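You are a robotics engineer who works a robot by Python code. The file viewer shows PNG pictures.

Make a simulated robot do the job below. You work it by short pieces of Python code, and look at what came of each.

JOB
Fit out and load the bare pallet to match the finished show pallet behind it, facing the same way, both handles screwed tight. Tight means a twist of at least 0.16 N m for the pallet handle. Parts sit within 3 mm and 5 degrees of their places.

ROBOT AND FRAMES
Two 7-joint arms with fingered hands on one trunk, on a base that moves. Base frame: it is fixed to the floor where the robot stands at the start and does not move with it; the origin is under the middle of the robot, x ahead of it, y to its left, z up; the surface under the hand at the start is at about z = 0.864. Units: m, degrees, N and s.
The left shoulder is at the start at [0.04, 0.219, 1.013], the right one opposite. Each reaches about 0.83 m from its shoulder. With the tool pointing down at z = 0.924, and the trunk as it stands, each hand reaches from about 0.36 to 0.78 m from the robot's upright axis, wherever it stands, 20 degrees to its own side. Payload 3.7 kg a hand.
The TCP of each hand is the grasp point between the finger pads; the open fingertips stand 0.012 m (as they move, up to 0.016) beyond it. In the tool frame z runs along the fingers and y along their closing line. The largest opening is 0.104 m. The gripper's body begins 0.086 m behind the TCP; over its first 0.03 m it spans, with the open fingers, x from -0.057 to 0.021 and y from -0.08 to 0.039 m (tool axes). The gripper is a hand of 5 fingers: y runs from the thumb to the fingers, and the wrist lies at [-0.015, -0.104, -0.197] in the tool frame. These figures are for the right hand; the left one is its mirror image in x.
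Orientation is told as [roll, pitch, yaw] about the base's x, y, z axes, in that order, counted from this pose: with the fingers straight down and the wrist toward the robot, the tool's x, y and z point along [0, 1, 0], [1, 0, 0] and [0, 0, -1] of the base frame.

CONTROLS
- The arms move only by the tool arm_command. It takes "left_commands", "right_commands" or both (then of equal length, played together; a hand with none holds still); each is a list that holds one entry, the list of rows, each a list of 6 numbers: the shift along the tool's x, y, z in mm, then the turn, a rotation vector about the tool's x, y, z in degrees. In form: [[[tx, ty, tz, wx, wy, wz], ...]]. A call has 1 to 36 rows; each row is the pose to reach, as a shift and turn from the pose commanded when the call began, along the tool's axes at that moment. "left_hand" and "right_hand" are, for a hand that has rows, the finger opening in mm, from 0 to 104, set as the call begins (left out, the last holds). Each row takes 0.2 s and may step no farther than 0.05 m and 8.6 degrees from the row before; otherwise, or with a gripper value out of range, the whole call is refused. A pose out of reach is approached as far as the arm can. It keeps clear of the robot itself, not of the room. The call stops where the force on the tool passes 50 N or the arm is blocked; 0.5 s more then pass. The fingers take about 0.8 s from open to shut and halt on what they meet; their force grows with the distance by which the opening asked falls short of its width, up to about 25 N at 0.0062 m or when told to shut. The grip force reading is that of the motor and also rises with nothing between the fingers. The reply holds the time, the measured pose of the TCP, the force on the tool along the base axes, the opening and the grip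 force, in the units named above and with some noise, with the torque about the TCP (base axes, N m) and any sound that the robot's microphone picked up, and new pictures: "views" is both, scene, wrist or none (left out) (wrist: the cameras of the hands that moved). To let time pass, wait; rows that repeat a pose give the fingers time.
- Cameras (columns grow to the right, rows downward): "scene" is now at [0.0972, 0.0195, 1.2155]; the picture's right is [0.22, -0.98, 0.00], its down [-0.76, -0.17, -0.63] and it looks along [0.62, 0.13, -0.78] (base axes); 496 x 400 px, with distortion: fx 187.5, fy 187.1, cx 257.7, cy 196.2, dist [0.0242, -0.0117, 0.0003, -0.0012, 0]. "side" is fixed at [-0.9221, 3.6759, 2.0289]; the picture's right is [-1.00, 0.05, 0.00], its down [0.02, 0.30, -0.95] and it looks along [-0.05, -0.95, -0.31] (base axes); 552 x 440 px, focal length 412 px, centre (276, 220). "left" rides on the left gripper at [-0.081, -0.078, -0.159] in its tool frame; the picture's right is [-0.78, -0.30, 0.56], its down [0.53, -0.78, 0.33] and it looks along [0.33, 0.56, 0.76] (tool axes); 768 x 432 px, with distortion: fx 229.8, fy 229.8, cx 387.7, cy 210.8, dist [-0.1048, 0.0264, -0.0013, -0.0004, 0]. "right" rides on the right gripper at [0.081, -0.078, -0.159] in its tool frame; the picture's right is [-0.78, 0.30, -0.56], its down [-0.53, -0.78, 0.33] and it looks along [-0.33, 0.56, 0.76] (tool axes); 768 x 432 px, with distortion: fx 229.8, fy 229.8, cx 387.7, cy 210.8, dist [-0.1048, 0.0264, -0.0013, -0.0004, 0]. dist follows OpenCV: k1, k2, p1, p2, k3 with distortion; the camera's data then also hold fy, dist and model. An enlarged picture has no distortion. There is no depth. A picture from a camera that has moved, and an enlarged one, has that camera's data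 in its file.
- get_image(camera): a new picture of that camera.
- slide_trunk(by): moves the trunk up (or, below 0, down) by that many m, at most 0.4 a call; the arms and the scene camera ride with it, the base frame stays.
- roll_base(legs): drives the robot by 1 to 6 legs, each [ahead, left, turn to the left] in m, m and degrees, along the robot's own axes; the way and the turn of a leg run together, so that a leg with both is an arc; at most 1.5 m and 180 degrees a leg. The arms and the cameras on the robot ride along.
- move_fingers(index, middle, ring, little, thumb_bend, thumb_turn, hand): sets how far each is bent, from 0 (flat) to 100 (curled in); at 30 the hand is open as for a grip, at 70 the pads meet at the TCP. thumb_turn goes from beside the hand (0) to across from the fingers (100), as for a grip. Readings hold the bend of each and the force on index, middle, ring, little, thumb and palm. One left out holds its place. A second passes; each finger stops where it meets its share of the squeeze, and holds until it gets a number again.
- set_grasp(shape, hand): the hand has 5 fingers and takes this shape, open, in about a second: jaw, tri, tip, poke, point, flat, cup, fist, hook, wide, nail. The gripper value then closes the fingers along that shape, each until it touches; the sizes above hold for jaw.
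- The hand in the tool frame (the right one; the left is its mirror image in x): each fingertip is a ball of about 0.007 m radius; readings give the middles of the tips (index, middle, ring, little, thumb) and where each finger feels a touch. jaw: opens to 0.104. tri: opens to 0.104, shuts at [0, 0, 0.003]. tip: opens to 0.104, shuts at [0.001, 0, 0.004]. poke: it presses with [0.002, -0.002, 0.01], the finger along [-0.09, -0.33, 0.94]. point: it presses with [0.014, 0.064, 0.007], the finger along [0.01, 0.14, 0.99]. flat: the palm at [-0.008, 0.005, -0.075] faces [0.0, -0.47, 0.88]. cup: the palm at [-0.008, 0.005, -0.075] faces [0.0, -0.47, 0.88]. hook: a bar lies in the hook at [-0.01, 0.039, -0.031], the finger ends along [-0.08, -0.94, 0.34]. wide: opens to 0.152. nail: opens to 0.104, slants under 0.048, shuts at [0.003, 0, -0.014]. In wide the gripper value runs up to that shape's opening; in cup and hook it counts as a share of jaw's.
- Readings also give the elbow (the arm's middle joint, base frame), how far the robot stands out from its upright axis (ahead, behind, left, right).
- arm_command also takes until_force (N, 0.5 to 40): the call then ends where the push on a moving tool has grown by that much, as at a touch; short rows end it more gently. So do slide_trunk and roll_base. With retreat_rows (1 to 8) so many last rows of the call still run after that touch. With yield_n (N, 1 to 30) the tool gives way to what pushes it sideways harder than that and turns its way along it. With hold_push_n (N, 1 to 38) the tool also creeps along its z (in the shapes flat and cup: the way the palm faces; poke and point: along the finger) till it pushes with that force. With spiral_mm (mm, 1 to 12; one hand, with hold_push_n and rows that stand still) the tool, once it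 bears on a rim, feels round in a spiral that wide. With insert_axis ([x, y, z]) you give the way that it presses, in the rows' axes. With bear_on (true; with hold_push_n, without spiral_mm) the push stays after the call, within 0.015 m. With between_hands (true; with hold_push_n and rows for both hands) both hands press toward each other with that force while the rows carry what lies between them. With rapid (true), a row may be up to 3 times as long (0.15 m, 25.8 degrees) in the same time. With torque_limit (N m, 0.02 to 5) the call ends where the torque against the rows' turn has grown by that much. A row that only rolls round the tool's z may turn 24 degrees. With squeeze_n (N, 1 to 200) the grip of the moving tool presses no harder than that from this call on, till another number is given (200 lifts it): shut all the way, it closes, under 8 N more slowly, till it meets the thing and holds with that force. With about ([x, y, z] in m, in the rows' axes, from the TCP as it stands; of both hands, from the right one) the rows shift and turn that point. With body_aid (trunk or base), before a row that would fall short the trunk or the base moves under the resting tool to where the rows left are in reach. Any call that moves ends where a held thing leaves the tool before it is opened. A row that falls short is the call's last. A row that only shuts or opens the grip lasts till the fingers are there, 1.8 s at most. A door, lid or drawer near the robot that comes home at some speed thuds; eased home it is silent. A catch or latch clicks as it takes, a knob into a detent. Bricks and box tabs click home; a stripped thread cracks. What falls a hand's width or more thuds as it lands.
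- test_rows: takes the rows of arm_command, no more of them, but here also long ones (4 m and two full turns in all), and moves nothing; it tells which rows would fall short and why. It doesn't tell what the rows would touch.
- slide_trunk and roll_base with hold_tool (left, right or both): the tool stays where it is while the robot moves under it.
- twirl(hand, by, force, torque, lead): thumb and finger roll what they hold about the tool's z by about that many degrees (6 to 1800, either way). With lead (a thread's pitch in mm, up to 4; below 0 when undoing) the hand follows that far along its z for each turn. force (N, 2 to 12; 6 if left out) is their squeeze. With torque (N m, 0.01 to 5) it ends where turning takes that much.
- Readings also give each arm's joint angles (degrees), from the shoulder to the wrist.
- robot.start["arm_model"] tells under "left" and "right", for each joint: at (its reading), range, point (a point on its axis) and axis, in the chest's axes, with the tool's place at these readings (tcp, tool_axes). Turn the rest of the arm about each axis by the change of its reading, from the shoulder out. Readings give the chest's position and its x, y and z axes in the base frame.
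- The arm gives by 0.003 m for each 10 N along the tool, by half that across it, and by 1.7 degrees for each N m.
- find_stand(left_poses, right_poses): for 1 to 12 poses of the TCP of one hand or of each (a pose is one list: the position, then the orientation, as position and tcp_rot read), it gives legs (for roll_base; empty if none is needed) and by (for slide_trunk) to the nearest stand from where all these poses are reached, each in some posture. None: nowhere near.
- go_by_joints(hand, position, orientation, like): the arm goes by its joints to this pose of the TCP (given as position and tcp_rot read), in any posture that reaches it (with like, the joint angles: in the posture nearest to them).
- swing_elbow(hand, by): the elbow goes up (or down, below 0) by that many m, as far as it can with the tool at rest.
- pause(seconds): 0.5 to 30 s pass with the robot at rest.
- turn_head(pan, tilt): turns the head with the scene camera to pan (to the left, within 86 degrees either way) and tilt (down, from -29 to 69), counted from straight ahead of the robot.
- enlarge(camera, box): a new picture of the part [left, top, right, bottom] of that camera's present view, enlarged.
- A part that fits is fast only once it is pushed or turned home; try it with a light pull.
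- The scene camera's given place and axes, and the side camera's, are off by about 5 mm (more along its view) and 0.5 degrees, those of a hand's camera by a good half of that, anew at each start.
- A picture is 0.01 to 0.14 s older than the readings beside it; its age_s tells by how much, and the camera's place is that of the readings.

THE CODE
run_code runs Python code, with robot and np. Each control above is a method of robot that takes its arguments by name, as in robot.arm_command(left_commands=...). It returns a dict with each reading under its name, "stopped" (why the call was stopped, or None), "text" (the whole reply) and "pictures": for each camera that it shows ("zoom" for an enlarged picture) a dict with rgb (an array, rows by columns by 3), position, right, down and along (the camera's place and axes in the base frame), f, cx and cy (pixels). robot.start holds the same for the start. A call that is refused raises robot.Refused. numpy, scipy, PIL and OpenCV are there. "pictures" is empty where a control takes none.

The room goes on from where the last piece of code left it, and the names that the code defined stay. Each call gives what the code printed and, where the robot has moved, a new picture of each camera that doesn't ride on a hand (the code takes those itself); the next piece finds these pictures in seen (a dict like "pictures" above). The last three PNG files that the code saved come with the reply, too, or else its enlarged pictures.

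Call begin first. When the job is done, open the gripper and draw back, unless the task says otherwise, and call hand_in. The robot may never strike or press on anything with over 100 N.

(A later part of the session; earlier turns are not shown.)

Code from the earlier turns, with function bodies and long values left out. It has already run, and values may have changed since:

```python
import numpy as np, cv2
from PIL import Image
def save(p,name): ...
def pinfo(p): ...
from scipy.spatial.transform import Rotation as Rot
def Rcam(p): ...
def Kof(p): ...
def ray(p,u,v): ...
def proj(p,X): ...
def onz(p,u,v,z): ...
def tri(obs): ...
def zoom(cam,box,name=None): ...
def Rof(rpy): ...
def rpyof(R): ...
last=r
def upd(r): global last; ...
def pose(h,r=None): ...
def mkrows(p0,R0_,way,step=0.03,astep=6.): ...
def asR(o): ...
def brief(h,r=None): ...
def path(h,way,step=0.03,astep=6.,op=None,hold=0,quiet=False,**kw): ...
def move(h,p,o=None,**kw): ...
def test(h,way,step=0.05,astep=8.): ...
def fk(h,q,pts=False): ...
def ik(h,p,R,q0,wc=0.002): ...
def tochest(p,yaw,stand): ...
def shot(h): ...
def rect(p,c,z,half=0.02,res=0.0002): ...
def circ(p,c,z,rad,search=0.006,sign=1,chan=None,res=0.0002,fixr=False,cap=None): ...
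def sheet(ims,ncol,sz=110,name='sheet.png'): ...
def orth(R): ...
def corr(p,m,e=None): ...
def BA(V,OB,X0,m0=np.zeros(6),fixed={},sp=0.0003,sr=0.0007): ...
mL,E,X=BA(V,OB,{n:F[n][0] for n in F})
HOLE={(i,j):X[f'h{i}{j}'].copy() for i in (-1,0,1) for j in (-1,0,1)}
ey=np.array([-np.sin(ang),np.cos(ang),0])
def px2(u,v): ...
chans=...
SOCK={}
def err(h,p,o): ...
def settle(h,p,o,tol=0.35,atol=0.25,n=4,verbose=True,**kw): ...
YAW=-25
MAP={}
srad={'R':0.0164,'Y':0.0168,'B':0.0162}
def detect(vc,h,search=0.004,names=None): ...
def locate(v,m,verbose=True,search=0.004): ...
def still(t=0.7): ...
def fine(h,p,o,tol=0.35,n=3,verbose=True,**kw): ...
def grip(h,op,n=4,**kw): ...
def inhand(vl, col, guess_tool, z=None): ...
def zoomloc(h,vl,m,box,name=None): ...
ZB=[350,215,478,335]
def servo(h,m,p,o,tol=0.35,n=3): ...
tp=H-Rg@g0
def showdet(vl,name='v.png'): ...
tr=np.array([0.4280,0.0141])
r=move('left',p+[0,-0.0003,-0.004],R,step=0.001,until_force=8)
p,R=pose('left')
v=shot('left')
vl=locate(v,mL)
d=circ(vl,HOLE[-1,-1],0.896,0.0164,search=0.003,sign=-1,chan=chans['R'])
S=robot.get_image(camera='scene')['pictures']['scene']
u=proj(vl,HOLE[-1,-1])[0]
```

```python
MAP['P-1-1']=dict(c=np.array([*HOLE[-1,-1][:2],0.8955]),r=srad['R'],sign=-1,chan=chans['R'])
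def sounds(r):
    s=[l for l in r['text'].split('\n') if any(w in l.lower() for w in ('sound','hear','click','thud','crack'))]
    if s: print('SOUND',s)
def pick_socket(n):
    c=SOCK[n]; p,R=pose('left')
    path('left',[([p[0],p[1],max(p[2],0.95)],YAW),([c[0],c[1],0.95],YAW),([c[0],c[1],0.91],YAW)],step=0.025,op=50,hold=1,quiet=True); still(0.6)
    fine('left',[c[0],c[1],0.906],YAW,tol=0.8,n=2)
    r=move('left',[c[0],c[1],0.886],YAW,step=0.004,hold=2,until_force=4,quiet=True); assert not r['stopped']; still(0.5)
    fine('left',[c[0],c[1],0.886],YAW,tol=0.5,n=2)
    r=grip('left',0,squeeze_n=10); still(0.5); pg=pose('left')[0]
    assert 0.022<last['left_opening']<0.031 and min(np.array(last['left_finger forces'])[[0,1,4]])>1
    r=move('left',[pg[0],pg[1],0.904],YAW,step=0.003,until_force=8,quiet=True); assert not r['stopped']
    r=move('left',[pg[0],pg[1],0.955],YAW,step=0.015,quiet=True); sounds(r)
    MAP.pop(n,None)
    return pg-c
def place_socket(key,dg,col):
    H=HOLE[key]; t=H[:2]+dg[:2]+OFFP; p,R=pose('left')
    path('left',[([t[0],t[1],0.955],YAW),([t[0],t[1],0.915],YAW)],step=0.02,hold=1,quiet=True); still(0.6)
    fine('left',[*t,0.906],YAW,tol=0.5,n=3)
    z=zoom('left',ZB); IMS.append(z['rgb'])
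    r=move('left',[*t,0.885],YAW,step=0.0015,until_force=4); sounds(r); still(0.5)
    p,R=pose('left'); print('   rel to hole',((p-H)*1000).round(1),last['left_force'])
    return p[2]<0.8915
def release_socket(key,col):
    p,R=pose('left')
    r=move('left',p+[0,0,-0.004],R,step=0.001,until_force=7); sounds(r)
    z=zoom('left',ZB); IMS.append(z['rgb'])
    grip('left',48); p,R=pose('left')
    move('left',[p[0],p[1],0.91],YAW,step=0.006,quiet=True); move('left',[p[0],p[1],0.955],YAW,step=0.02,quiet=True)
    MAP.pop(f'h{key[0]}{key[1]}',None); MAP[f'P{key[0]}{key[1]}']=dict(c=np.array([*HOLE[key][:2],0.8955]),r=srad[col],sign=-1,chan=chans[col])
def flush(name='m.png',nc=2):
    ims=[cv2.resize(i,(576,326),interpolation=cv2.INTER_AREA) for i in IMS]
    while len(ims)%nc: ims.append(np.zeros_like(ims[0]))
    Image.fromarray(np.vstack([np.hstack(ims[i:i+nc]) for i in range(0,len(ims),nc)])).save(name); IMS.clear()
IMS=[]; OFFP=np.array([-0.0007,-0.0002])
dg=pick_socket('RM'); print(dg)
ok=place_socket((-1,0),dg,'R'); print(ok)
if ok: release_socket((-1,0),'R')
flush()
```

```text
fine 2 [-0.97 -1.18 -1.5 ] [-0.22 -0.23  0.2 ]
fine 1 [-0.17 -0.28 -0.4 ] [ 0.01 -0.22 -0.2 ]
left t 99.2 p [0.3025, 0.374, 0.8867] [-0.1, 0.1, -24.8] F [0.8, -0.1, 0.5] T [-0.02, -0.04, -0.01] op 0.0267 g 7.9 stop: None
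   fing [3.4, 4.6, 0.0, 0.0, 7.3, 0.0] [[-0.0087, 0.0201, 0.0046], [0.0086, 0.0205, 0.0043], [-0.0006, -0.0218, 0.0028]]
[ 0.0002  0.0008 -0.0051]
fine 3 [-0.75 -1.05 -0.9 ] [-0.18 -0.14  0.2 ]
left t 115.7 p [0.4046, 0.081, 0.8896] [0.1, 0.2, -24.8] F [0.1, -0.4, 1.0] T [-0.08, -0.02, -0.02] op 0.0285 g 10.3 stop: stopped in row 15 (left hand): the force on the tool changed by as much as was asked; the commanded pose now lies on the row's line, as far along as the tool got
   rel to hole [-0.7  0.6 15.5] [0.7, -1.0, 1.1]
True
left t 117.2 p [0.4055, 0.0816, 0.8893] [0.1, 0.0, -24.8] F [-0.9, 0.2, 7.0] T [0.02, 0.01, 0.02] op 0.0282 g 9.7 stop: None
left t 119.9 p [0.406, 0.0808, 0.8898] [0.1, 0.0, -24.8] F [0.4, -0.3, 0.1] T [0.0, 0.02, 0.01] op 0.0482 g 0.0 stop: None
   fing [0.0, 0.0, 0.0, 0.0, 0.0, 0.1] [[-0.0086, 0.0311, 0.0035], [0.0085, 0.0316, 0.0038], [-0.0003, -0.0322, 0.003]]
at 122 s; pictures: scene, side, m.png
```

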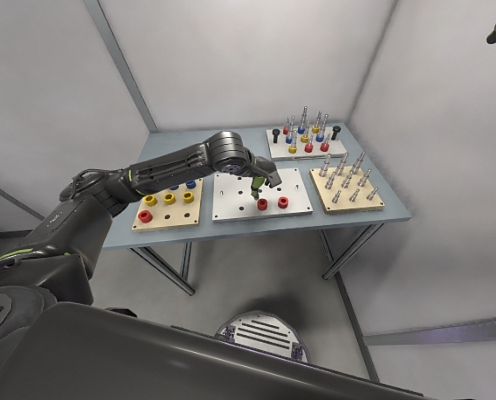

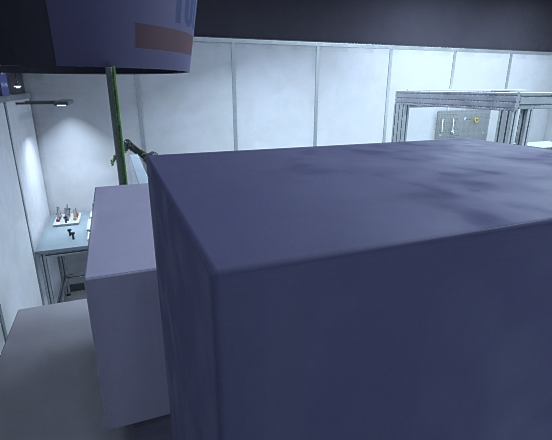

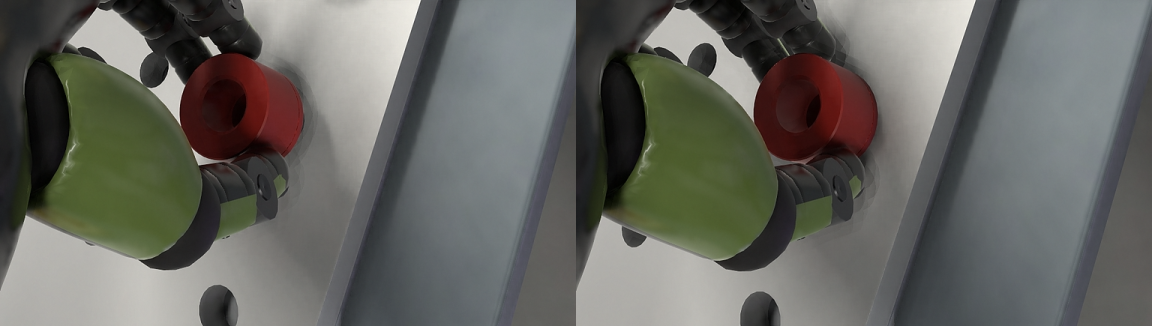

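```python
def fine(h,p,o,tol=0.35,n=3,verbose=True,gain=0.65,**kw):
    hist=[]
    for i in range(n+1):
        e,a=err(h,p,o); hist.append(e.round(1).tolist())
        if i==n or (np.abs(e[:2]).max()<tol and abs(e[2])<max(2*tol,1.0) and np.abs(a[:2]).max()<0.35 and abs(a[2])<1): break
        p0,R0_=pose(h)
        move(h,p0+gain*e/1000,Rot.from_rotvec(np.radians(a)*gain).as_matrix()@R0_,hold=2,quiet=True,**kw); still(0.5)
    if verbose: print('fine',hist,a.round(2))
OFFP=np.array([-0.0003,0.0])
def do_socket(n,key):
    print('==',n,key); dg=pick_socket(n); ok=place_socket(key,dg,n[0])
    if ok: release_socket(key,n[0])
    return ok
for n,key in [('RL',(1,1)),('YR',(1,-1))]:
    if not do_socket(n,key): print('NOT SEATED'); break
flush()
```

```text
== RL (1, 1)
fine [[-1.8, 0.3, 0.8], [-0.3, -0.7, 0.0], [-0.1, -0.4, -0.9]] [-0.04 -0.09 -0.1 ]
fine [[-1.6, 0.0, -0.2], [1.2, -0.3, -0.7], [-0.4, -0.3, -0.2]] [ 0.17  0.36 -0.2 ]
left t 136.9 p [0.283, 0.433, 0.8861] [0.0, -0.4, -24.8] F [-0.1, -0.4, -0.1] T [-0.03, 0.01, -0.02] op 0.0273 g 10.0 stop: None
   fing [3.8, 5.2, 0.1, 0.0, 8.9, 0.1] [[-0.0089, 0.021, 0.0033], [0.0084, 0.0197, 0.0043], [0.0, -0.0217, 0.0023]]
fine [[0.5, 1.3, -10.6], [-0.1, 0.2, -3.9], [-0.9, 0.5, -1.2], [1.1, -0.4, -0.1]] [-0.22 -0.01  0.2 ]
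left t 153.2 p [0.5165, 0.1916, 0.8897] [0.2, 0.0, -25.2] F [-0.5, 1.2, 2.1] T [0.01, 0.0, 0.0] op 0.0286 g 9.9 stop: stopped in row 15 (left hand): the force on the tool changed by as much as was asked; the commanded pose now lies on the row's line, as far along as the tool got
   rel to hole [-0.   0.8 15.9] [0.4, -0.4, 0.1]
left t 154.8 p [0.5162, 0.1921, 0.8881] [0.3, -0.2, -25.1] F [-1.1, 1.2, 6.3] T [0.0, 0.02, 0.01] op 0.0289 g 10.0 stop: None
left t 157.8 p [0.5163, 0.1918, 0.8885] [0.3, -0.1, -25.1] F [-1.2, -0.3, 0.8] T [-0.01, -0.05, 0.0] op 0.048 g 0.1 stop: None
   fing [0.1, 0.1, 0.0, 0.0, 0.0, 0.0] [[-0.0095, 0.031, 0.0043], [0.009, 0.0305, 0.004], [0.0003, -0.0326, 0.0034]]
== YR (1, -1)
fine [[-2.6, -1.7, -3.4], [-1.3, -0.3, -1.0], [1.0, -0.7, -1.9]] [0.08 0.18 0.2 ]
fine [[-1.1, 0.1, 1.6], [-0.8, -0.7, 0.1], [-0.8, -0.7, -0.3]] [-0.22 -0.01 -0.3 ]
left t 173.2 p [0.3843, 0.3343, 0.8869] [0.2, 0.1, -24.7] F [0.4, -0.5, 0.4] T [-0.01, -0.02, 0.02] op 0.0243 g 10.0 stop: None
   fing [6.0, 3.9, 0.0, 0.0, 9.0, 0.0] [[-0.0089, 0.0179, 0.0047], [0.0082, 0.0186, 0.0041], [0.0012, -0.0244, 0.0022]]
fine [[-1.3, 0.8, -9.9], [0.2, 0.3, -2.6], [-0.4, 0.4, -1.8], [-0.3, -0.8, -0.8]] [-0.05  0.13 -0.3 ]
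left t 189.4 p [0.5609, 0.0571, 0.8901] [0.2, -0.1, -25.2] F [1.2, 0.0, 1.0] T [-0.04, -0.04, -0.01] op 0.0238 g 10.0 stop: stopped in row 14 (left hand): the force on the tool changed by as much as was asked; the commanded pose now lies on the row's line, as far along as the tool got
   rel to hole [ 0.4 -1.  15.7] [0.1, 0.0, 1.9]
left t 191.2 p [0.5622, 0.0575, 0.889] [-0.2, 0.0, -25.2] F [-0.5, 0.6, 6.8] T [0.03, -0.01, 0.01] op 0.0244 g 10.0 stop: None
left t 193.9 p [0.5627, 0.0575, 0.8894] [-0.1, 0.2, -25.2] F [-0.5, 0.1, 0.4] T [0.01, 0.0, 0.01] op 0.0477 g 0.1 stop: None
   fing [0.0, 0.0, 0.0, 0.0, 0.1, 0.0] [[-0.0088, 0.0309, 0.0037], [0.0079, 0.0309, 0.0034], [0.0001, -0.0324, 0.0033]]
at 196 s; pictures: scene, side, m.png
```

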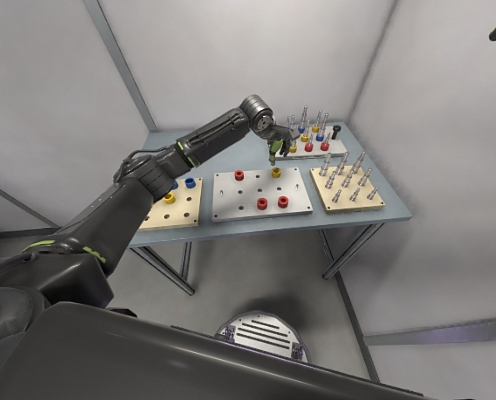

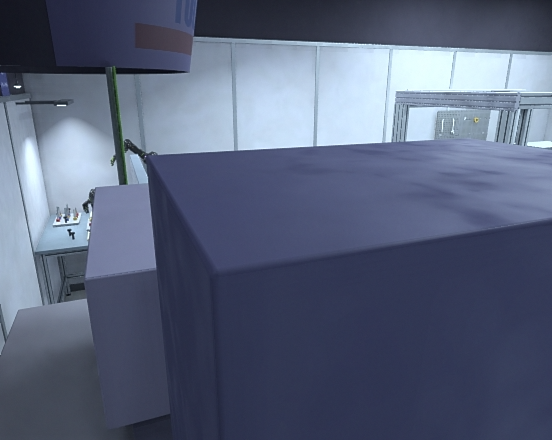

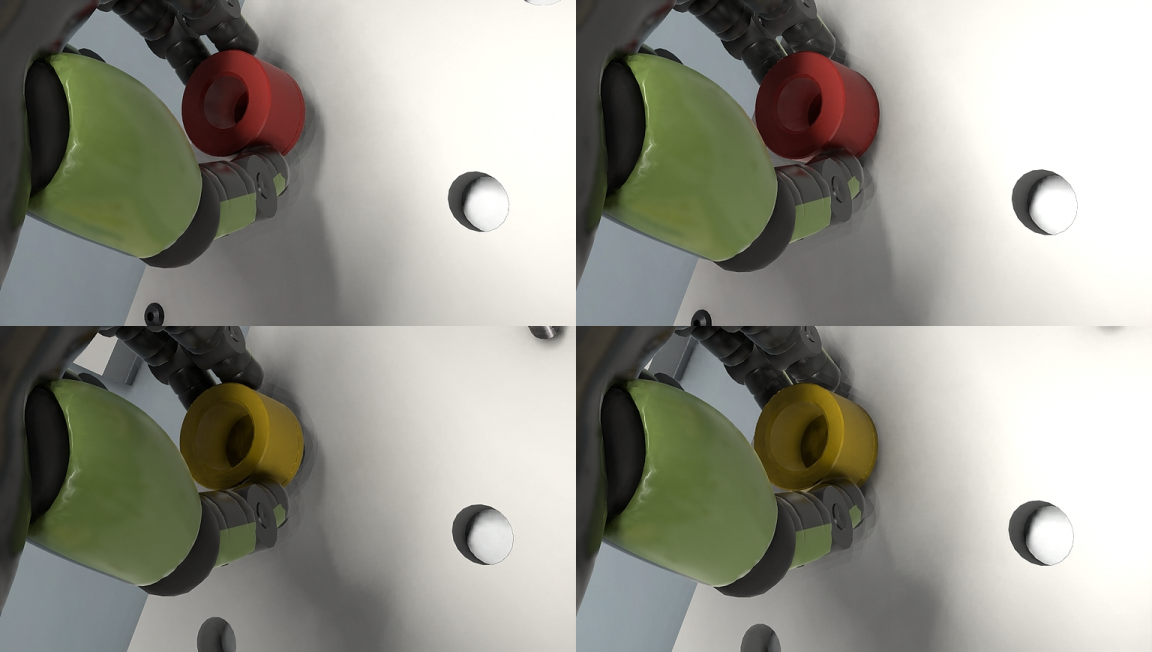

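```python
OFFP=np.array([0.0,0.0])
for n,key in [('BR',(0,-1)),('BM',(1,0)),('YM',(0,0))]:
    if not do_socket(n,key): print('NOT SEATED'); break
flush()
```

```text
== BR (0, -1)
fine [[-0.9, -0.6, -5.9], [-0.9, 0.3, -1.7], [-0.9, -0.3, -0.3]] [0.31 0.19 0.1 ]
fine [[0.1, 0.6, 0.2], [0.6, -1.1, 2.0], [-0.2, 0.5, -1.2]] [ 0.05 -0.13  0.2 ]
left t 210.5 p [0.4462, 0.355, 0.8871] [-0.1, 0.1, -25.2] F [-0.5, -1.0, 1.0] T [0.01, -0.02, 0.0] op 0.0266 g 10.4 stop: None
   fing [4.6, 3.4, 0.0, 0.0, 8.7, 0.1] [[-0.0093, 0.0177, 0.004], [0.0092, 0.0191, 0.0039], [-0.0002, -0.0225, 0.0028]]
fine [[1.1, 0.7, -8.2], [1.5, 0.8, -2.4], [-0.3, -0.4, -2.6], [0.1, -0.3, 1.5]] [-0.31  0.04 -0.2 ]
left t 226.3 p [0.4946, 0.0365, 0.8902] [-0.2, -0.1, -25.3] F [0.0, 0.2, 1.1] T [0.0, -0.04, 0.0] op 0.0255 g 10.2 stop: stopped in row 14 (left hand): the force on the tool changed by as much as was asked; the commanded pose now lies on the row's line, as far along as the tool got
   rel to hole [ 0.7  0.5 15.8] [-0.4, -0.2, 2.2]
left t 228.0 p [0.4941, 0.0357, 0.8907] [-0.2, -0.3, -25.3] F [-0.7, 1.6, 7.8] T [0.04, 0.07, -0.01] op 0.026 g 10.2 stop: None
left t 230.7 p [0.4943, 0.0359, 0.8911] [-0.3, -0.1, -25.3] F [0.9, 0.4, 0.5] T [0.0, 0.01, -0.02] op 0.0477 g 0.1 stop: None
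   fing [0.1, 0.0, 0.0, 0.0, 0.0, 0.0] [[-0.0085, 0.0306, 0.0038], [0.0088, 0.0308, 0.0047], [-0.0003, -0.0316, 0.0026]]
== BM (1, 0)
fine [[-1.8, -0.3, -2.6], [-1.3, -0.4, -2.3], [0.3, 0.3, -1.9]] [-0.08 -0.18  0.1 ]
fine [[-0.6, 2.1, 2.1], [0.0, -0.4, 1.6], [0.3, -0.1, -0.8]] [-0.05  0.13 -0.3 ]
left t 247.8 p [0.4262, 0.4144, 0.8867] [0.1, -0.2, -24.7] F [-0.9, 0.3, 0.6] T [-0.02, -0.01, -0.03] op 0.0249 g 9.0 stop: None
   fing [5.5, 3.4, 0.1, 0.1, 8.6, 0.0] [[-0.0102, 0.0196, 0.0044], [0.0087, 0.0194, 0.0042], [0.0002, -0.0227, 0.0032]]
fine [[0.5, -1.2, -8.0], [-1.1, 1.1, -2.3], [0.3, 0.9, -2.6], [0.0, -0.8, -1.5]] [-0.04 -0.31  0.2 ]
left t 263.0 p [0.5387, 0.1251, 0.9039] [-0.1, 0.3, -25.2] F [0.0, 1.7, 0.1] T [0.0, 0.01, -0.02] op 0.0256 g 10.1 stop: stopped in row 6 (left hand): the force on the tool changed by as much as was asked; the commanded pose now lies on the row's line, as far along as the tool got
   rel to hole [ 0.1  0.5 29.8] [0.3, -0.2, 2.1]
NOT SEATED
at 264 s; pictures: scene, side, m.png
```

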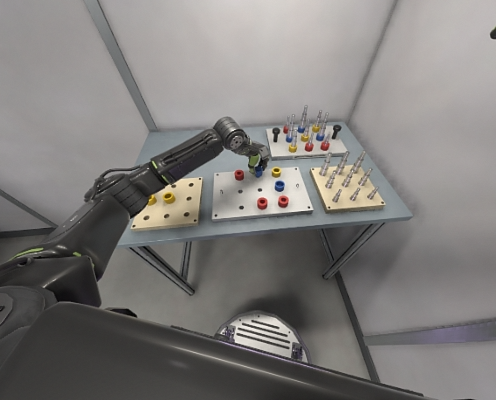

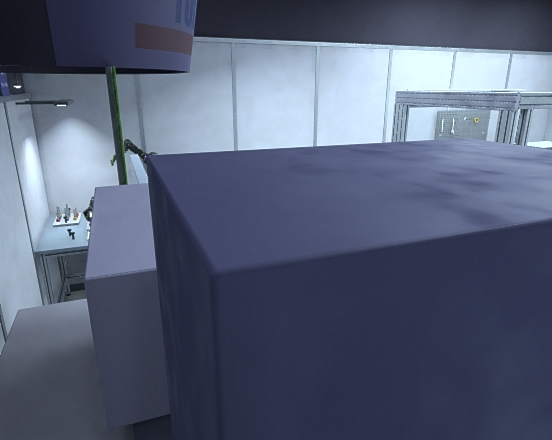

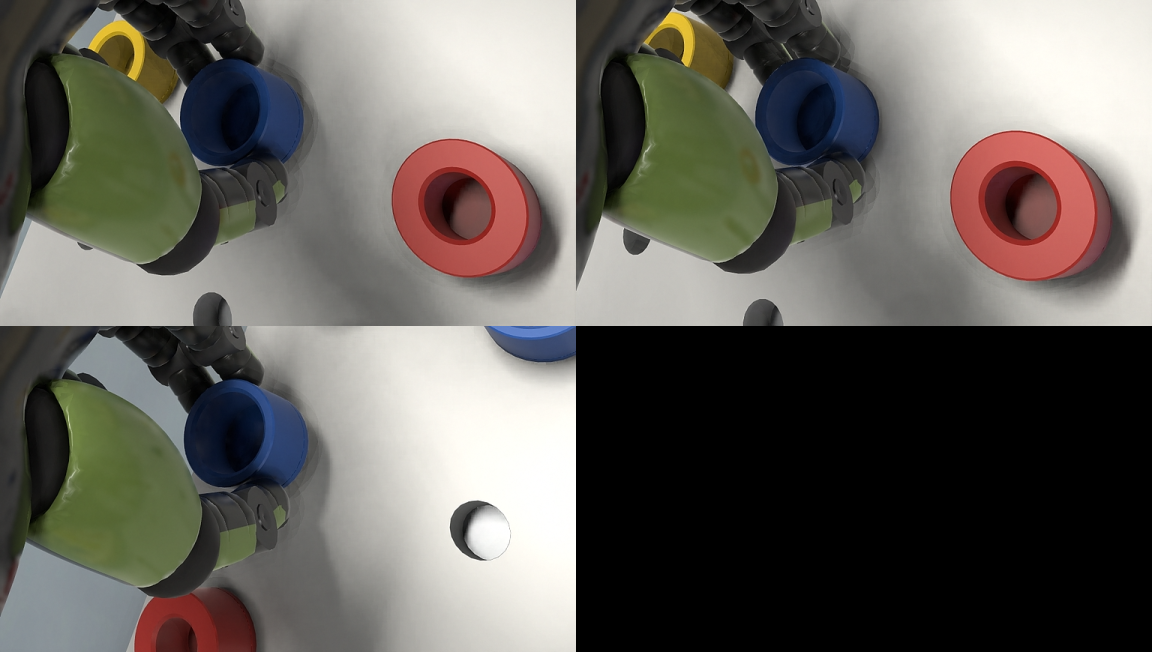

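```python
def spiral(h,mm=3,push=5,n=4):
    r=upd(robot.arm_command(**{h+'_commands':[[[0,0,0,0,0,0]]*n]},hold_push_n=push,spiral_mm=mm)); brief(h); print('   ',r['text'].split('\n')[-2:]); return r
r=spiral('left'); still(0.5); brief('left'); print((pose('left')[0]-HOLE[1,0])*1000)
z=zoom('left',ZB,'z')
```

```text
left t 268.4 p [0.5402, 0.1251, 0.8898] [0.3, -0.3, -25.1] F [-0.3, 0.3, 2.5] T [0.0, 0.01, -0.04] op 0.025 g 10.5 stop: stopped in row 4 (left hand): it sank and bears again, or is held from two sides; the commanded pose is now the measured one
    ['head pan, tilt: [12.4, 51.0]', 'stopped in row 4 (left hand): it sank and bears again, or is held from two sides; the commanded pose is now the measured one']
left t 268.9 p [0.5401, 0.125, 0.8898] [0.3, -0.2, -25.1] F [-1.1, 2.3, 2.1] T [0.0, 0.0, 0.03] op 0.025 g 10.2 stop: None
[ 1.6468  0.3975 15.6244]
at 269 s; pictures: scene, side, z.png
```

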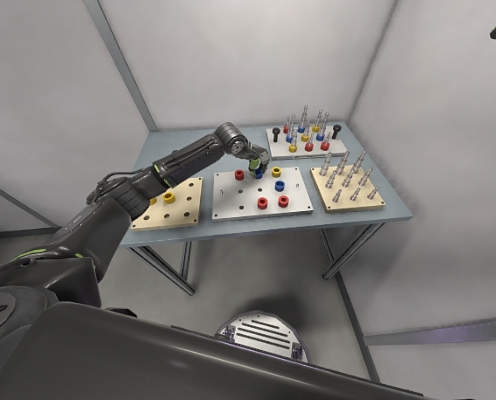

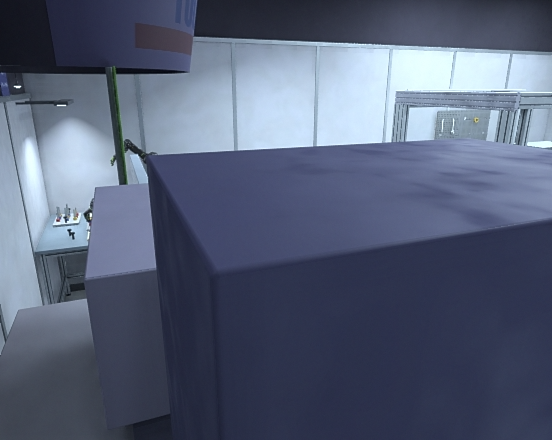

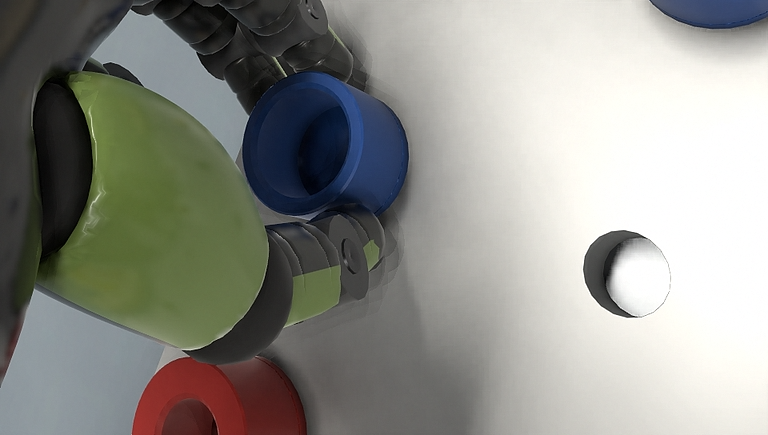

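```python
release_socket((1,0),'B')
OFFP=np.array([0.0004,0.0001])
def place_socket(key,dg,col):
    H=HOLE[key]; t=H[:2]+dg[:2]+OFFP; p,R=pose('left')
    path('left',[([t[0],t[1],0.955],YAW),([t[0],t[1],0.912],YAW)],step=0.02,hold=1,quiet=True); still(0.6)
    fine('left',[*t,0.909],YAW,tol=0.6,n=2)
    r=move('left',[*t,0.885],YAW,step=0.0015,until_force=4); sounds(r); still(0.5)
    p,R=pose('left'); print('   rel to hole',((p-H)*1000).round(1),last['left_force'])
    if 0.8925<p[2]<0.907:
        spiral('left'); still(0.5); p,R=pose('left'); print('   rel to hole',((p-H)*1000).round(1),last['left_force'])
    return p[2]<0.8925
for n,key in [('YM',(0,0)),('BL',(0,1)),('YL',(-1,1))]:
    if not do_socket(n,key): print('NOT SEATED'); break
flush()
```

```text
left t 270.0 p [0.5387, 0.1252, 0.8882] [0.3, -0.5, -25.1] F [-1.6, 2.0, 6.5] T [0.0, 0.03, 0.01] op 0.0253 g 10.0 stop: None
left t 272.6 p [0.5406, 0.1247, 0.8897] [0.3, -0.4, -25.1] F [1.1, 0.8, -0.8] T [0.03, -0.01, 0.01] op 0.0489 g 0.0 stop: None
   fing [0.0, 0.1, 0.0, 0.0, 0.0, 0.0] [[-0.0083, 0.031, 0.0039], [0.009, 0.0311, 0.0036], [-0.0002, -0.0321, 0.0033]]
== YM (0, 0)
fine [[-2.2, 0.2, -3.8], [-0.7, 0.8, -0.8], [-0.9, 1.9, 0.9]] [0.13 0.05 0.2 ]
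fine [[0.2, -1.6, -0.8], [0.3, 0.0, 0.3]] [ 0.13  0.05 -0.4 ]
left t 287.7 p [0.3641, 0.3938, 0.8861] [-0.1, -0.1, -24.6] F [0.5, -0.7, 0.7] T [0.01, 0.02, 0.01] op 0.0271 g 7.1 stop: None
   fing [4.0, 2.5, 0.0, 0.1, 5.5, 0.0] [[-0.0092, 0.0183, 0.0033], [0.0087, 0.0204, 0.0035], [0.0001, -0.0242, 0.003]]
fine [[1.5, 2.6, -4.7], [1.5, -0.4, -1.0], [0.6, 0.8, 0.2]] [0.08 0.18 0.1 ]
left t 303.0 p [0.4719, 0.1022, 0.8896] [0.1, -0.2, -25.1] F [1.6, -1.4, 1.3] T [0.01, -0.02, 0.04] op 0.027 g 9.8 stop: stopped in row 16 (left hand): the force on the tool changed by as much as was asked; the commanded pose now lies on the row's line, as far along as the tool got
   rel to hole [-0.  -0.3 15.3] [0.3, -1.0, 1.4]
left t 304.5 p [0.4732, 0.1013, 0.8888] [-0.3, -0.2, -25.1] F [0.2, -1.0, 7.5] T [0.03, 0.05, 0.0] op 0.0279 g 9.7 stop: None
left t 307.2 p [0.4723, 0.1019, 0.8899] [-0.3, -0.1, -25.1] F [0.0, -0.6, -0.5] T [0.01, 0.0, 0.0] op 0.0481 g 0.0 stop: None
   fing [0.1, 0.0, 0.0, 0.0, 0.0, 0.0] [[-0.0088, 0.0319, 0.0038], [0.0088, 0.031, 0.0039], [-0.0003, -0.0316, 0.003]]
== BL (0, 1)
fine [[3.1, -0.5, -1.6], [-0.1, 1.7, -0.6], [0.4, -0.5, -0.3]] [-0.09  0.04  0.  ]
fine [[-0.1, 0.6, -0.3], [-0.1, 0.6, -0.4], [0.1, -0.8, 0.1]] [-0.09  0.04  0.  ]
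left t 324.3 p [0.4067, 0.4745, 0.8859] [0.1, 0.0, -25.0] F [-0.3, -0.2, 1.3] T [0.03, 0.01, 0.0] op 0.0266 g 6.7 stop: None
   fing [3.4, 3.8, 0.1, 0.0, 6.8, 0.0] [[-0.0089, 0.0189, 0.0038], [0.0087, 0.0172, 0.0036], [0.0005, -0.0243, 0.0025]]
fine [[-1.1, 1.0, -3.4], [0.4, -1.5, -1.1], [-0.5, 1.1, 1.6]] [-0.08 -0.18 -0.  ]
left t 337.9 p [0.4519, 0.1692, 0.9002] [0.0, 0.1, -25.0] F [0.6, -1.3, -0.3] T [-0.06, -0.01, 0.01] op 0.0257 g 8.7 stop: stopped in row 8 (left hand): the force on the tool changed by as much as was asked; the commanded pose now lies on the row's line, as far along as the tool got
   rel to hole [ 2.1  0.2 26.3] [0.9, -0.8, -0.6]
left t 356.7 p [0.4513, 0.168, 0.8891] [0.2, 0.6, -25.0] F [1.6, 0.5, 2.4] T [-0.04, -0.02, -0.01] op 0.0257 g 9.9 stop: None
    ['chest axes: [[1.0, -0.0003, -0.0019], [0.0003, 1.0, 0.0], [0.0019, 0.0, 1.0]]', 'head pan, tilt: [12.4, 51.0]']
   rel to hole [ 1.4 -0.9 15. ] [0.9, 2.2, 3.0]
left t 358.2 p [0.4502, 0.1681, 0.887] [0.3, 0.6, -25.0] F [1.2, 2.2, 7.4] T [0.01, 0.03, 0.02] op 0.0258 g 10.0 stop: None
left t 360.8 p [0.4504, 0.1679, 0.8875] [0.3, 0.6, -25.0] F [0.0, -0.3, 0.1] T [0.02, 0.0, -0.01] op 0.0476 g 0.2 stop: None
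   fing [0.0, 0.0, 0.0, 0.0, 0.1, 0.0] [[-0.0097, 0.0318, 0.0042], [0.0084, 0.0325, 0.004], [0.0002, -0.0326, 0.0027]]
== YL (-1, 1)
fine [[-1.0, 0.2, -4.1], [0.8, 0.3, -1.8], [-0.1, 0.5, -0.5]] [0.04 0.09 0.  ]
fine [[0.8, -1.0, 0.8], [-1.3, -0.2, 0.9], [1.0, -0.8, 0.1]] [0.22 0.01 0.  ]
left t 377.0 p [0.3438, 0.4539, 0.8859] [-0.2, -0.1, -25.0] F [1.1, 0.1, -0.9] T [-0.02, -0.05, 0.02] op 0.0251 g 8.0 stop: None
   fing [3.4, 4.3, 0.1, 0.0, 7.7, 0.0] [[-0.0088, 0.0185, 0.0044], [0.0085, 0.0193, 0.004], [0.0006, -0.0231, 0.0026]]
fine [[-1.2, -1.0, -2.1], [0.6, -1.3, -1.1], [1.6, 0.8, -0.1]] [ 0.05 -0.13 -0.  ]
left t 390.6 p [0.3827, 0.1474, 0.9038] [-0.1, 0.1, -25.0] F [1.6, -0.1, -0.7] T [-0.03, -0.06, 0.0] op 0.025 g 10.2 stop: stopped in row 8 (left hand): the force on the tool changed by as much as was asked; the commanded pose now lies on the row's line, as far along as the tool got
   rel to hole [-0.5  0.5 30. ] [0.5, -0.7, -0.8]
left t 409.4 p [0.3825, 0.1472, 0.8885] [-0.2, 0.0, -25.1] F [0.4, -2.2, 3.5] T [-0.03, 0.0, -0.01] op 0.0261 g 10.3 stop: None
    ['chest axes: [[1.0, -0.0001, -0.0013], [0.0001, 1.0, 0.0006], [0.0013, -0.0006, 1.0]]', 'head pan, tilt: [12.4, 51.0]']
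   rel to hole [-0.5  0.2 14.5] [0.2, -2.8, 4.0]
left t 411.1 p [0.3837, 0.1475, 0.8873] [-0.2, -0.2, -25.0] F [-1.0, -2.5, 10.5] T [0.0, 0.04, 0.02] op 0.027 g 10.2 stop: None
left t 414.3 p [0.3831, 0.1478, 0.8902] [-0.3, -0.2, -25.0] F [-0.3, -0.2, -0.3] T [0.02, 0.03, 0.01] op 0.048 g 0.0 stop: None
   fing [0.0, 0.1, 0.1, 0.0, 0.0, 0.0] [[-0.008, 0.0311, 0.0041], [0.0079, 0.0301, 0.0045], [0.0004, -0.0336, 0.0032]]
at 417 s; pictures: scene, side, m.png
```

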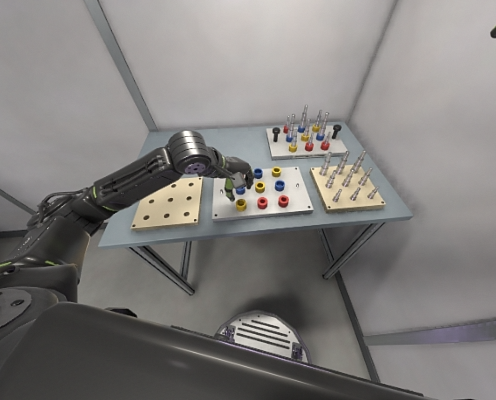

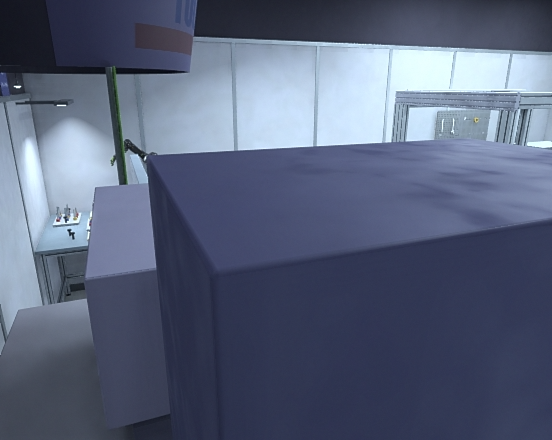

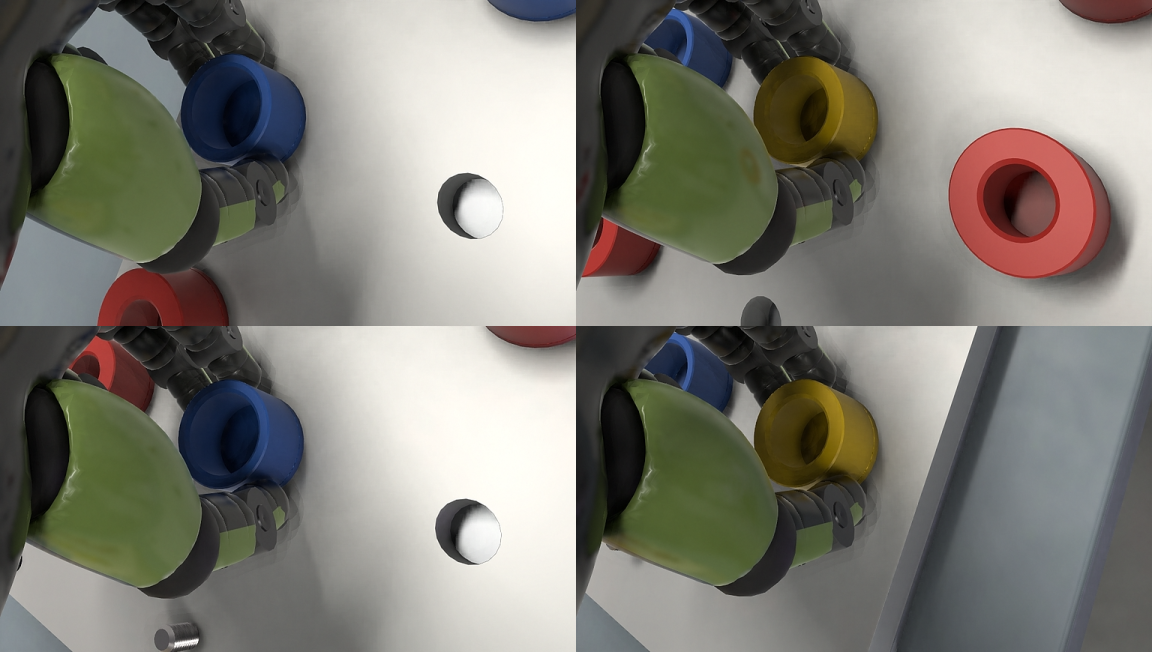

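```python
PC=HOLE[0,0].copy()
STUD={'L':PC+0.1355*ey,'R':PC-0.1355*ey}
def view(h,m,p,o,targets,half=(64,36)):
    move(h,p,o,hold=2,quiet=True); still(0.8); v=shot(h); vl=locate(v,m); out=[]
    for t in targets:
        u=proj(vl,t)[0]; out.append(zoomloc(h,vl,m,[u[0]-half[0],u[1]-half[1],u[0]+half[0],u[1]+half[1]]))
    return vl,out
r=upd(robot.set_grasp(shape='tip',hand='left'))
up=np.array([0,0,0.008])
va,za=view('left',mL,[0.46,0.23,0.99],-25,[STUD['L']+up,STUD['R']+up],(48,27))
vb,zb=view('left',mL,[0.40,0.30,0.98],0,[STUD['L']+up,STUD['R']+up],(48,27))
vc_,zc_=view('left',mL,[0.53,0.04,0.99],-25,[STUD['R']+up],(48,27))
Image.fromarray(np.vstack([np.hstack([za[0]['rgb'],za[1]['rgb']]),np.hstack([zb[0]['rgb'],zb[1]['rgb']]),np.hstack([zc_[0]['rgb'],cv2.resize(va['rgb'],(768,435))])])).save('m.png')
```

```text
loc n 12 med 0.36 out ['P1-1'] tcp off mm [-0.98 -0.01 -0.85] rot [-0.17 -0.    0.03]
loc n 13 med 0.25 out ['s1-1'] tcp off mm [-0.36 -1.08 -1.64] rot [0.32 0.01 0.06]
loc n 9 med 0.28 out ['P1-1'] tcp off mm [-0.08 -1.16 -0.7 ] rot [ 0.19 -0.21  0.01]
at 429 s; pictures: scene, side, m.png
```

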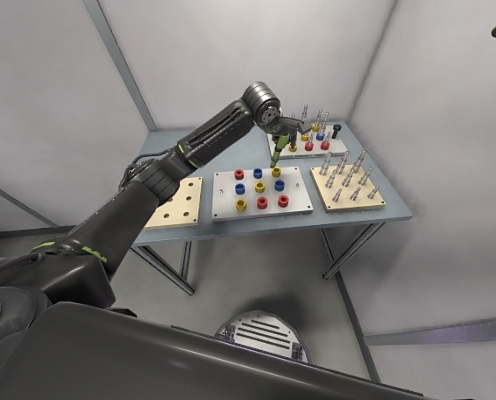

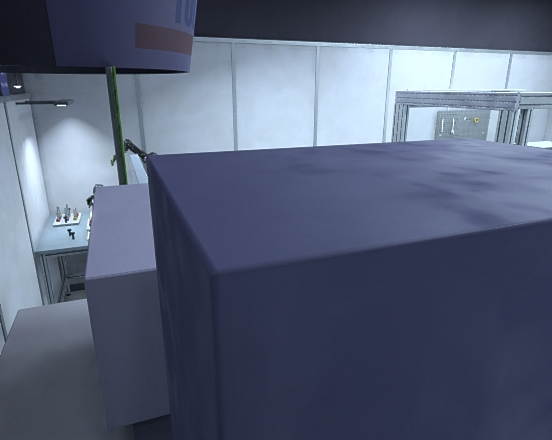

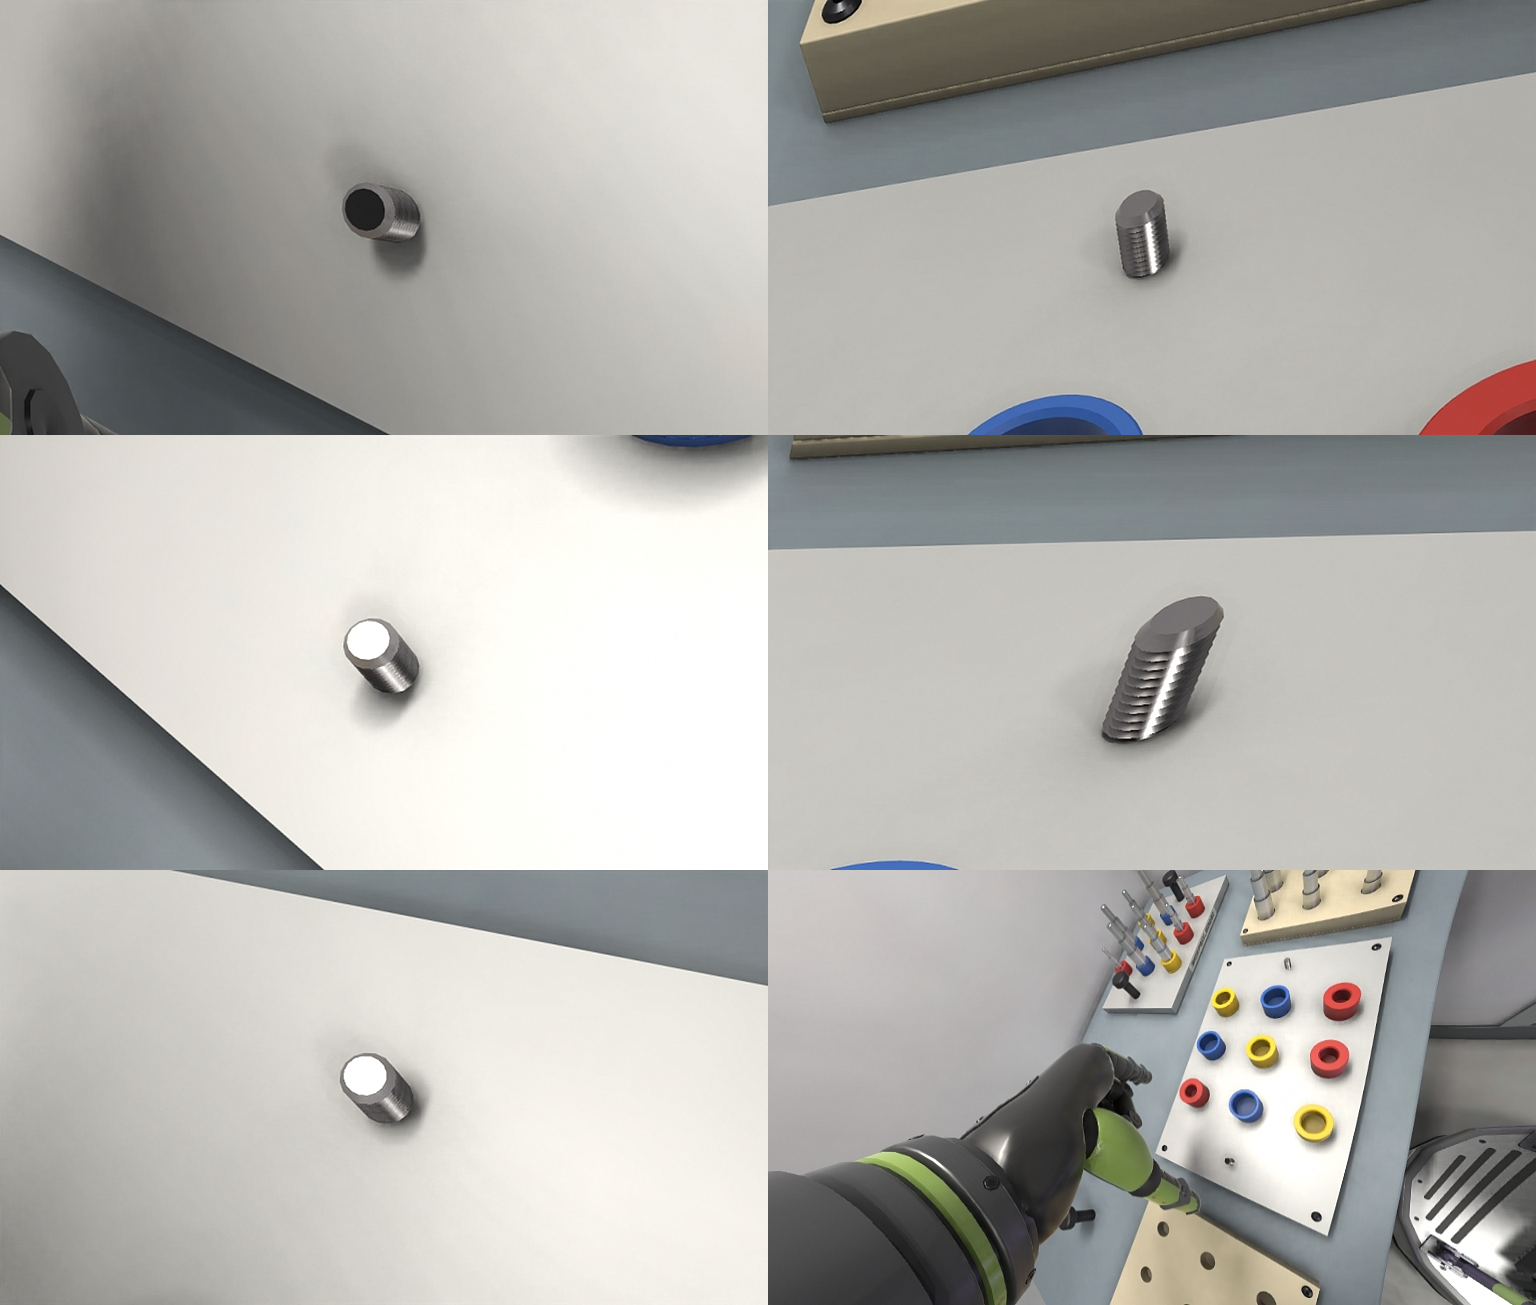

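```python
print(tri([(za[0],365,208),(zb[0],368.5,639-435)]),STUD['L'])
print(tri([(za[1],1140.5-768,204),(zb[1],1182-768,614-435),(zc_[0],364,1076-870)]),STUD['R'])
HN={'1':np.array([0.5575,0.4595,0.918]),'2':np.array([0.6185,0.381,0.918])}
dn=np.array([0,0,0.02])
va,za=view('left',mL,[0.52,0.40,1.0],0,[HN['1']-dn,HN['2']-dn])
vb,zb=view('left',mL,[0.60,0.50,1.0],-15,[HN['1']-dn,HN['2']-dn])
vc_,zc_=view('left',mL,[0.47,0.54,0.99],-15,[HN['1']-dn,HN['2']-dn])
Image.fromarray(np.vstack([np.hstack([z[0]['rgb'],z[1]['rgb']]) for z in (za,zb,zc_)])).save('m.png')
```

```text
(array([0.4281, 0.2305, 0.8896]), [np.float64(0.1), np.float64(0.1)]) [0.4292 0.2311 0.8742]
(array([ 0.514 , -0.0259,  0.8874]), [np.float64(0.2), np.float64(0.1), np.float64(0.2)]) [ 0.5146 -0.0261  0.8742]
loc n 4 med 0.22 out [] tcp off mm [ 0.58 -0.09 -1.91] rot [ 0.28 -0.02  0.12]
loc n 2 med 0.02 out [] tcp off mm [0.87 0.81 0.72] rot [ 0.01 -0.04  0.05]
loc n 3 med 0.13 out [] tcp off mm [ 1.25 -0.4  -1.25] rot [ 0.23 -0.06 -0.16]
at 444 s; pictures: scene, side, m.png
```

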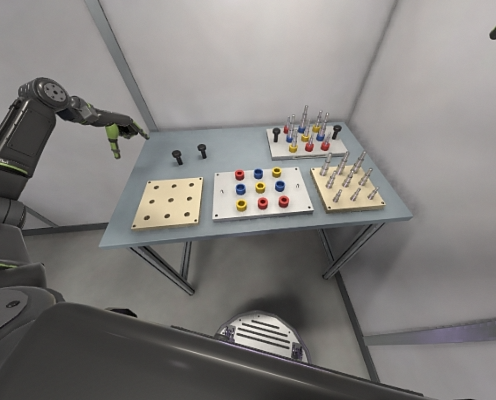

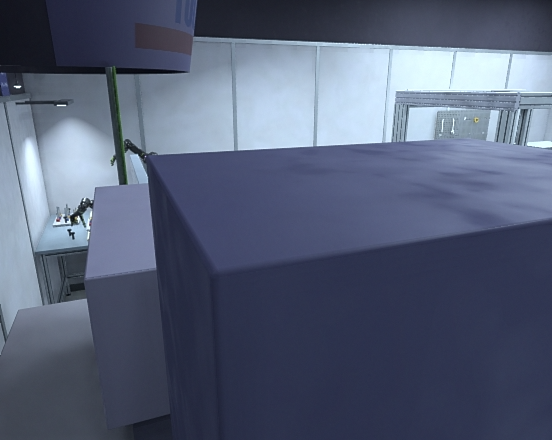

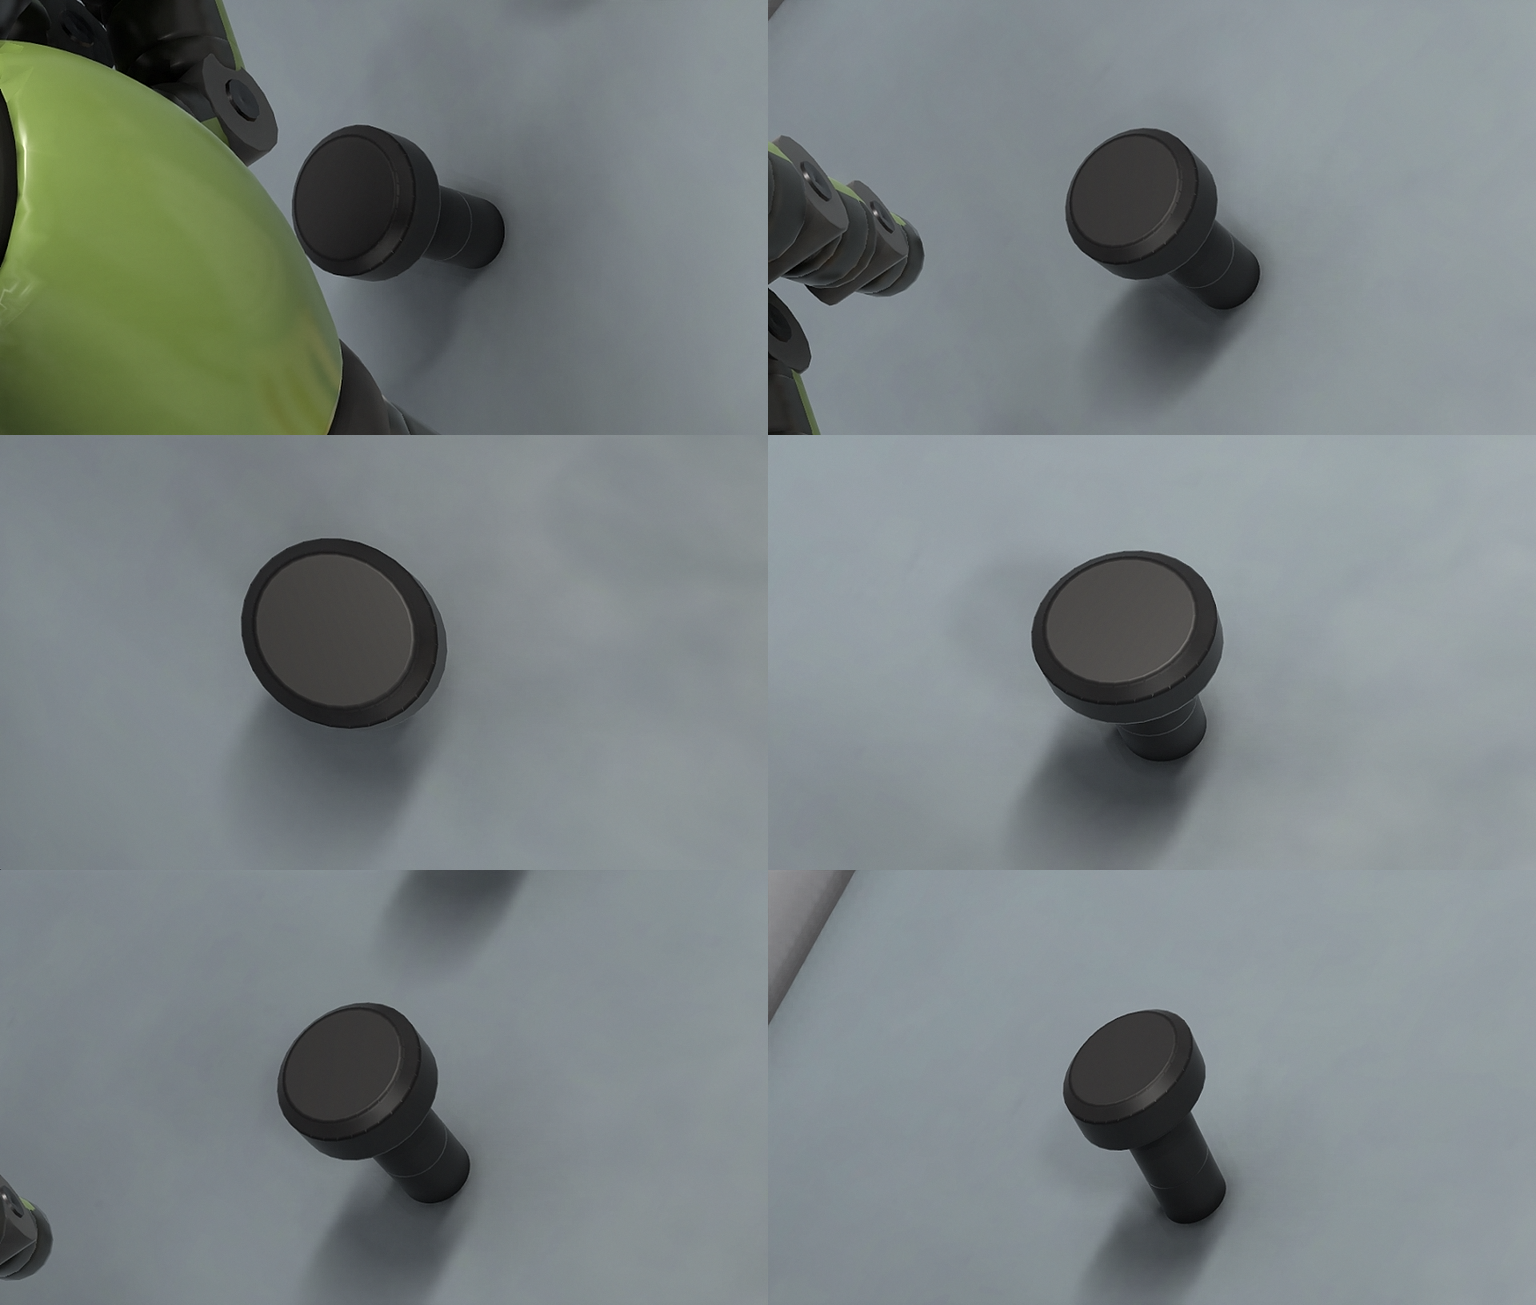

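```python
def rawcam(z,v0,m):
    # camera from readings only
    z=dict(z); q=corr(v0,m)
    for k in ('position','right','down','along'): z[k]=q[k]
    return z
def unloc(vl):
    q=dict(vl); dR=vl['dR']; R=dR.T@Rcam(vl); q['right'],q['down'],q['along']=R.T
    q['position']=vl['tcp'][0]+dR.T@(vl['position']-vl['tcpm'][0]); return q
def withcam(z,q): return dict(z,**{k:q[k] for k in ('position','right','down','along')})
ZZ=[[withcam(z,unloc(v)) for z in zs_] for v,zs_ in ((va,za),(vb,zb),(vc_,zc_))]
h1,e1=tri([(ZZ[0][0],346,199),(ZZ[1][0],335,630-435),(ZZ[2][0],343,1063-870)])
h2,e2=tri([(ZZ[0][1],1124-768,192),(ZZ[1][1],1120-768,620-435),(ZZ[2][1],1123-768,1058-870)])
print(h1,np.array(e1),h2,np.array(e2))
def ringdraw(im,z,c,r,col=(0,255,0),axis=None):
    t=np.linspace(0,2*np.pi,60); P=np.array(c)+r*np.c_[np.cos(t),np.sin(t),0*t]
    cv2.polylines(im,[(proj(z,P)*16).astype(np.int32)],True,col,1,cv2.LINE_AA,4)
rows=[]
for k in (0,2):
    row=[]
    for j,h in enumerate((h1,h2)):
        z=ZZ[k][j]; im=z['rgb'].copy()
        for dz,rr in [(0,0.013),(0.003,0.016),(0.015,0.016),(0.060,0.007)]: ringdraw(im,z,h-[0,0,dz],rr)
        row.append(im)
    rows.append(np.hstack(row))
Image.fromarray(np.vstack(rows)).save('m.png')
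```

```text
[0.5586 0.4603 0.9124] [0.1 0.2 0.2] [0.6189 0.3794 0.9123] [0.3 0.3 0.2]
at 444 s; pictures: m.png
```

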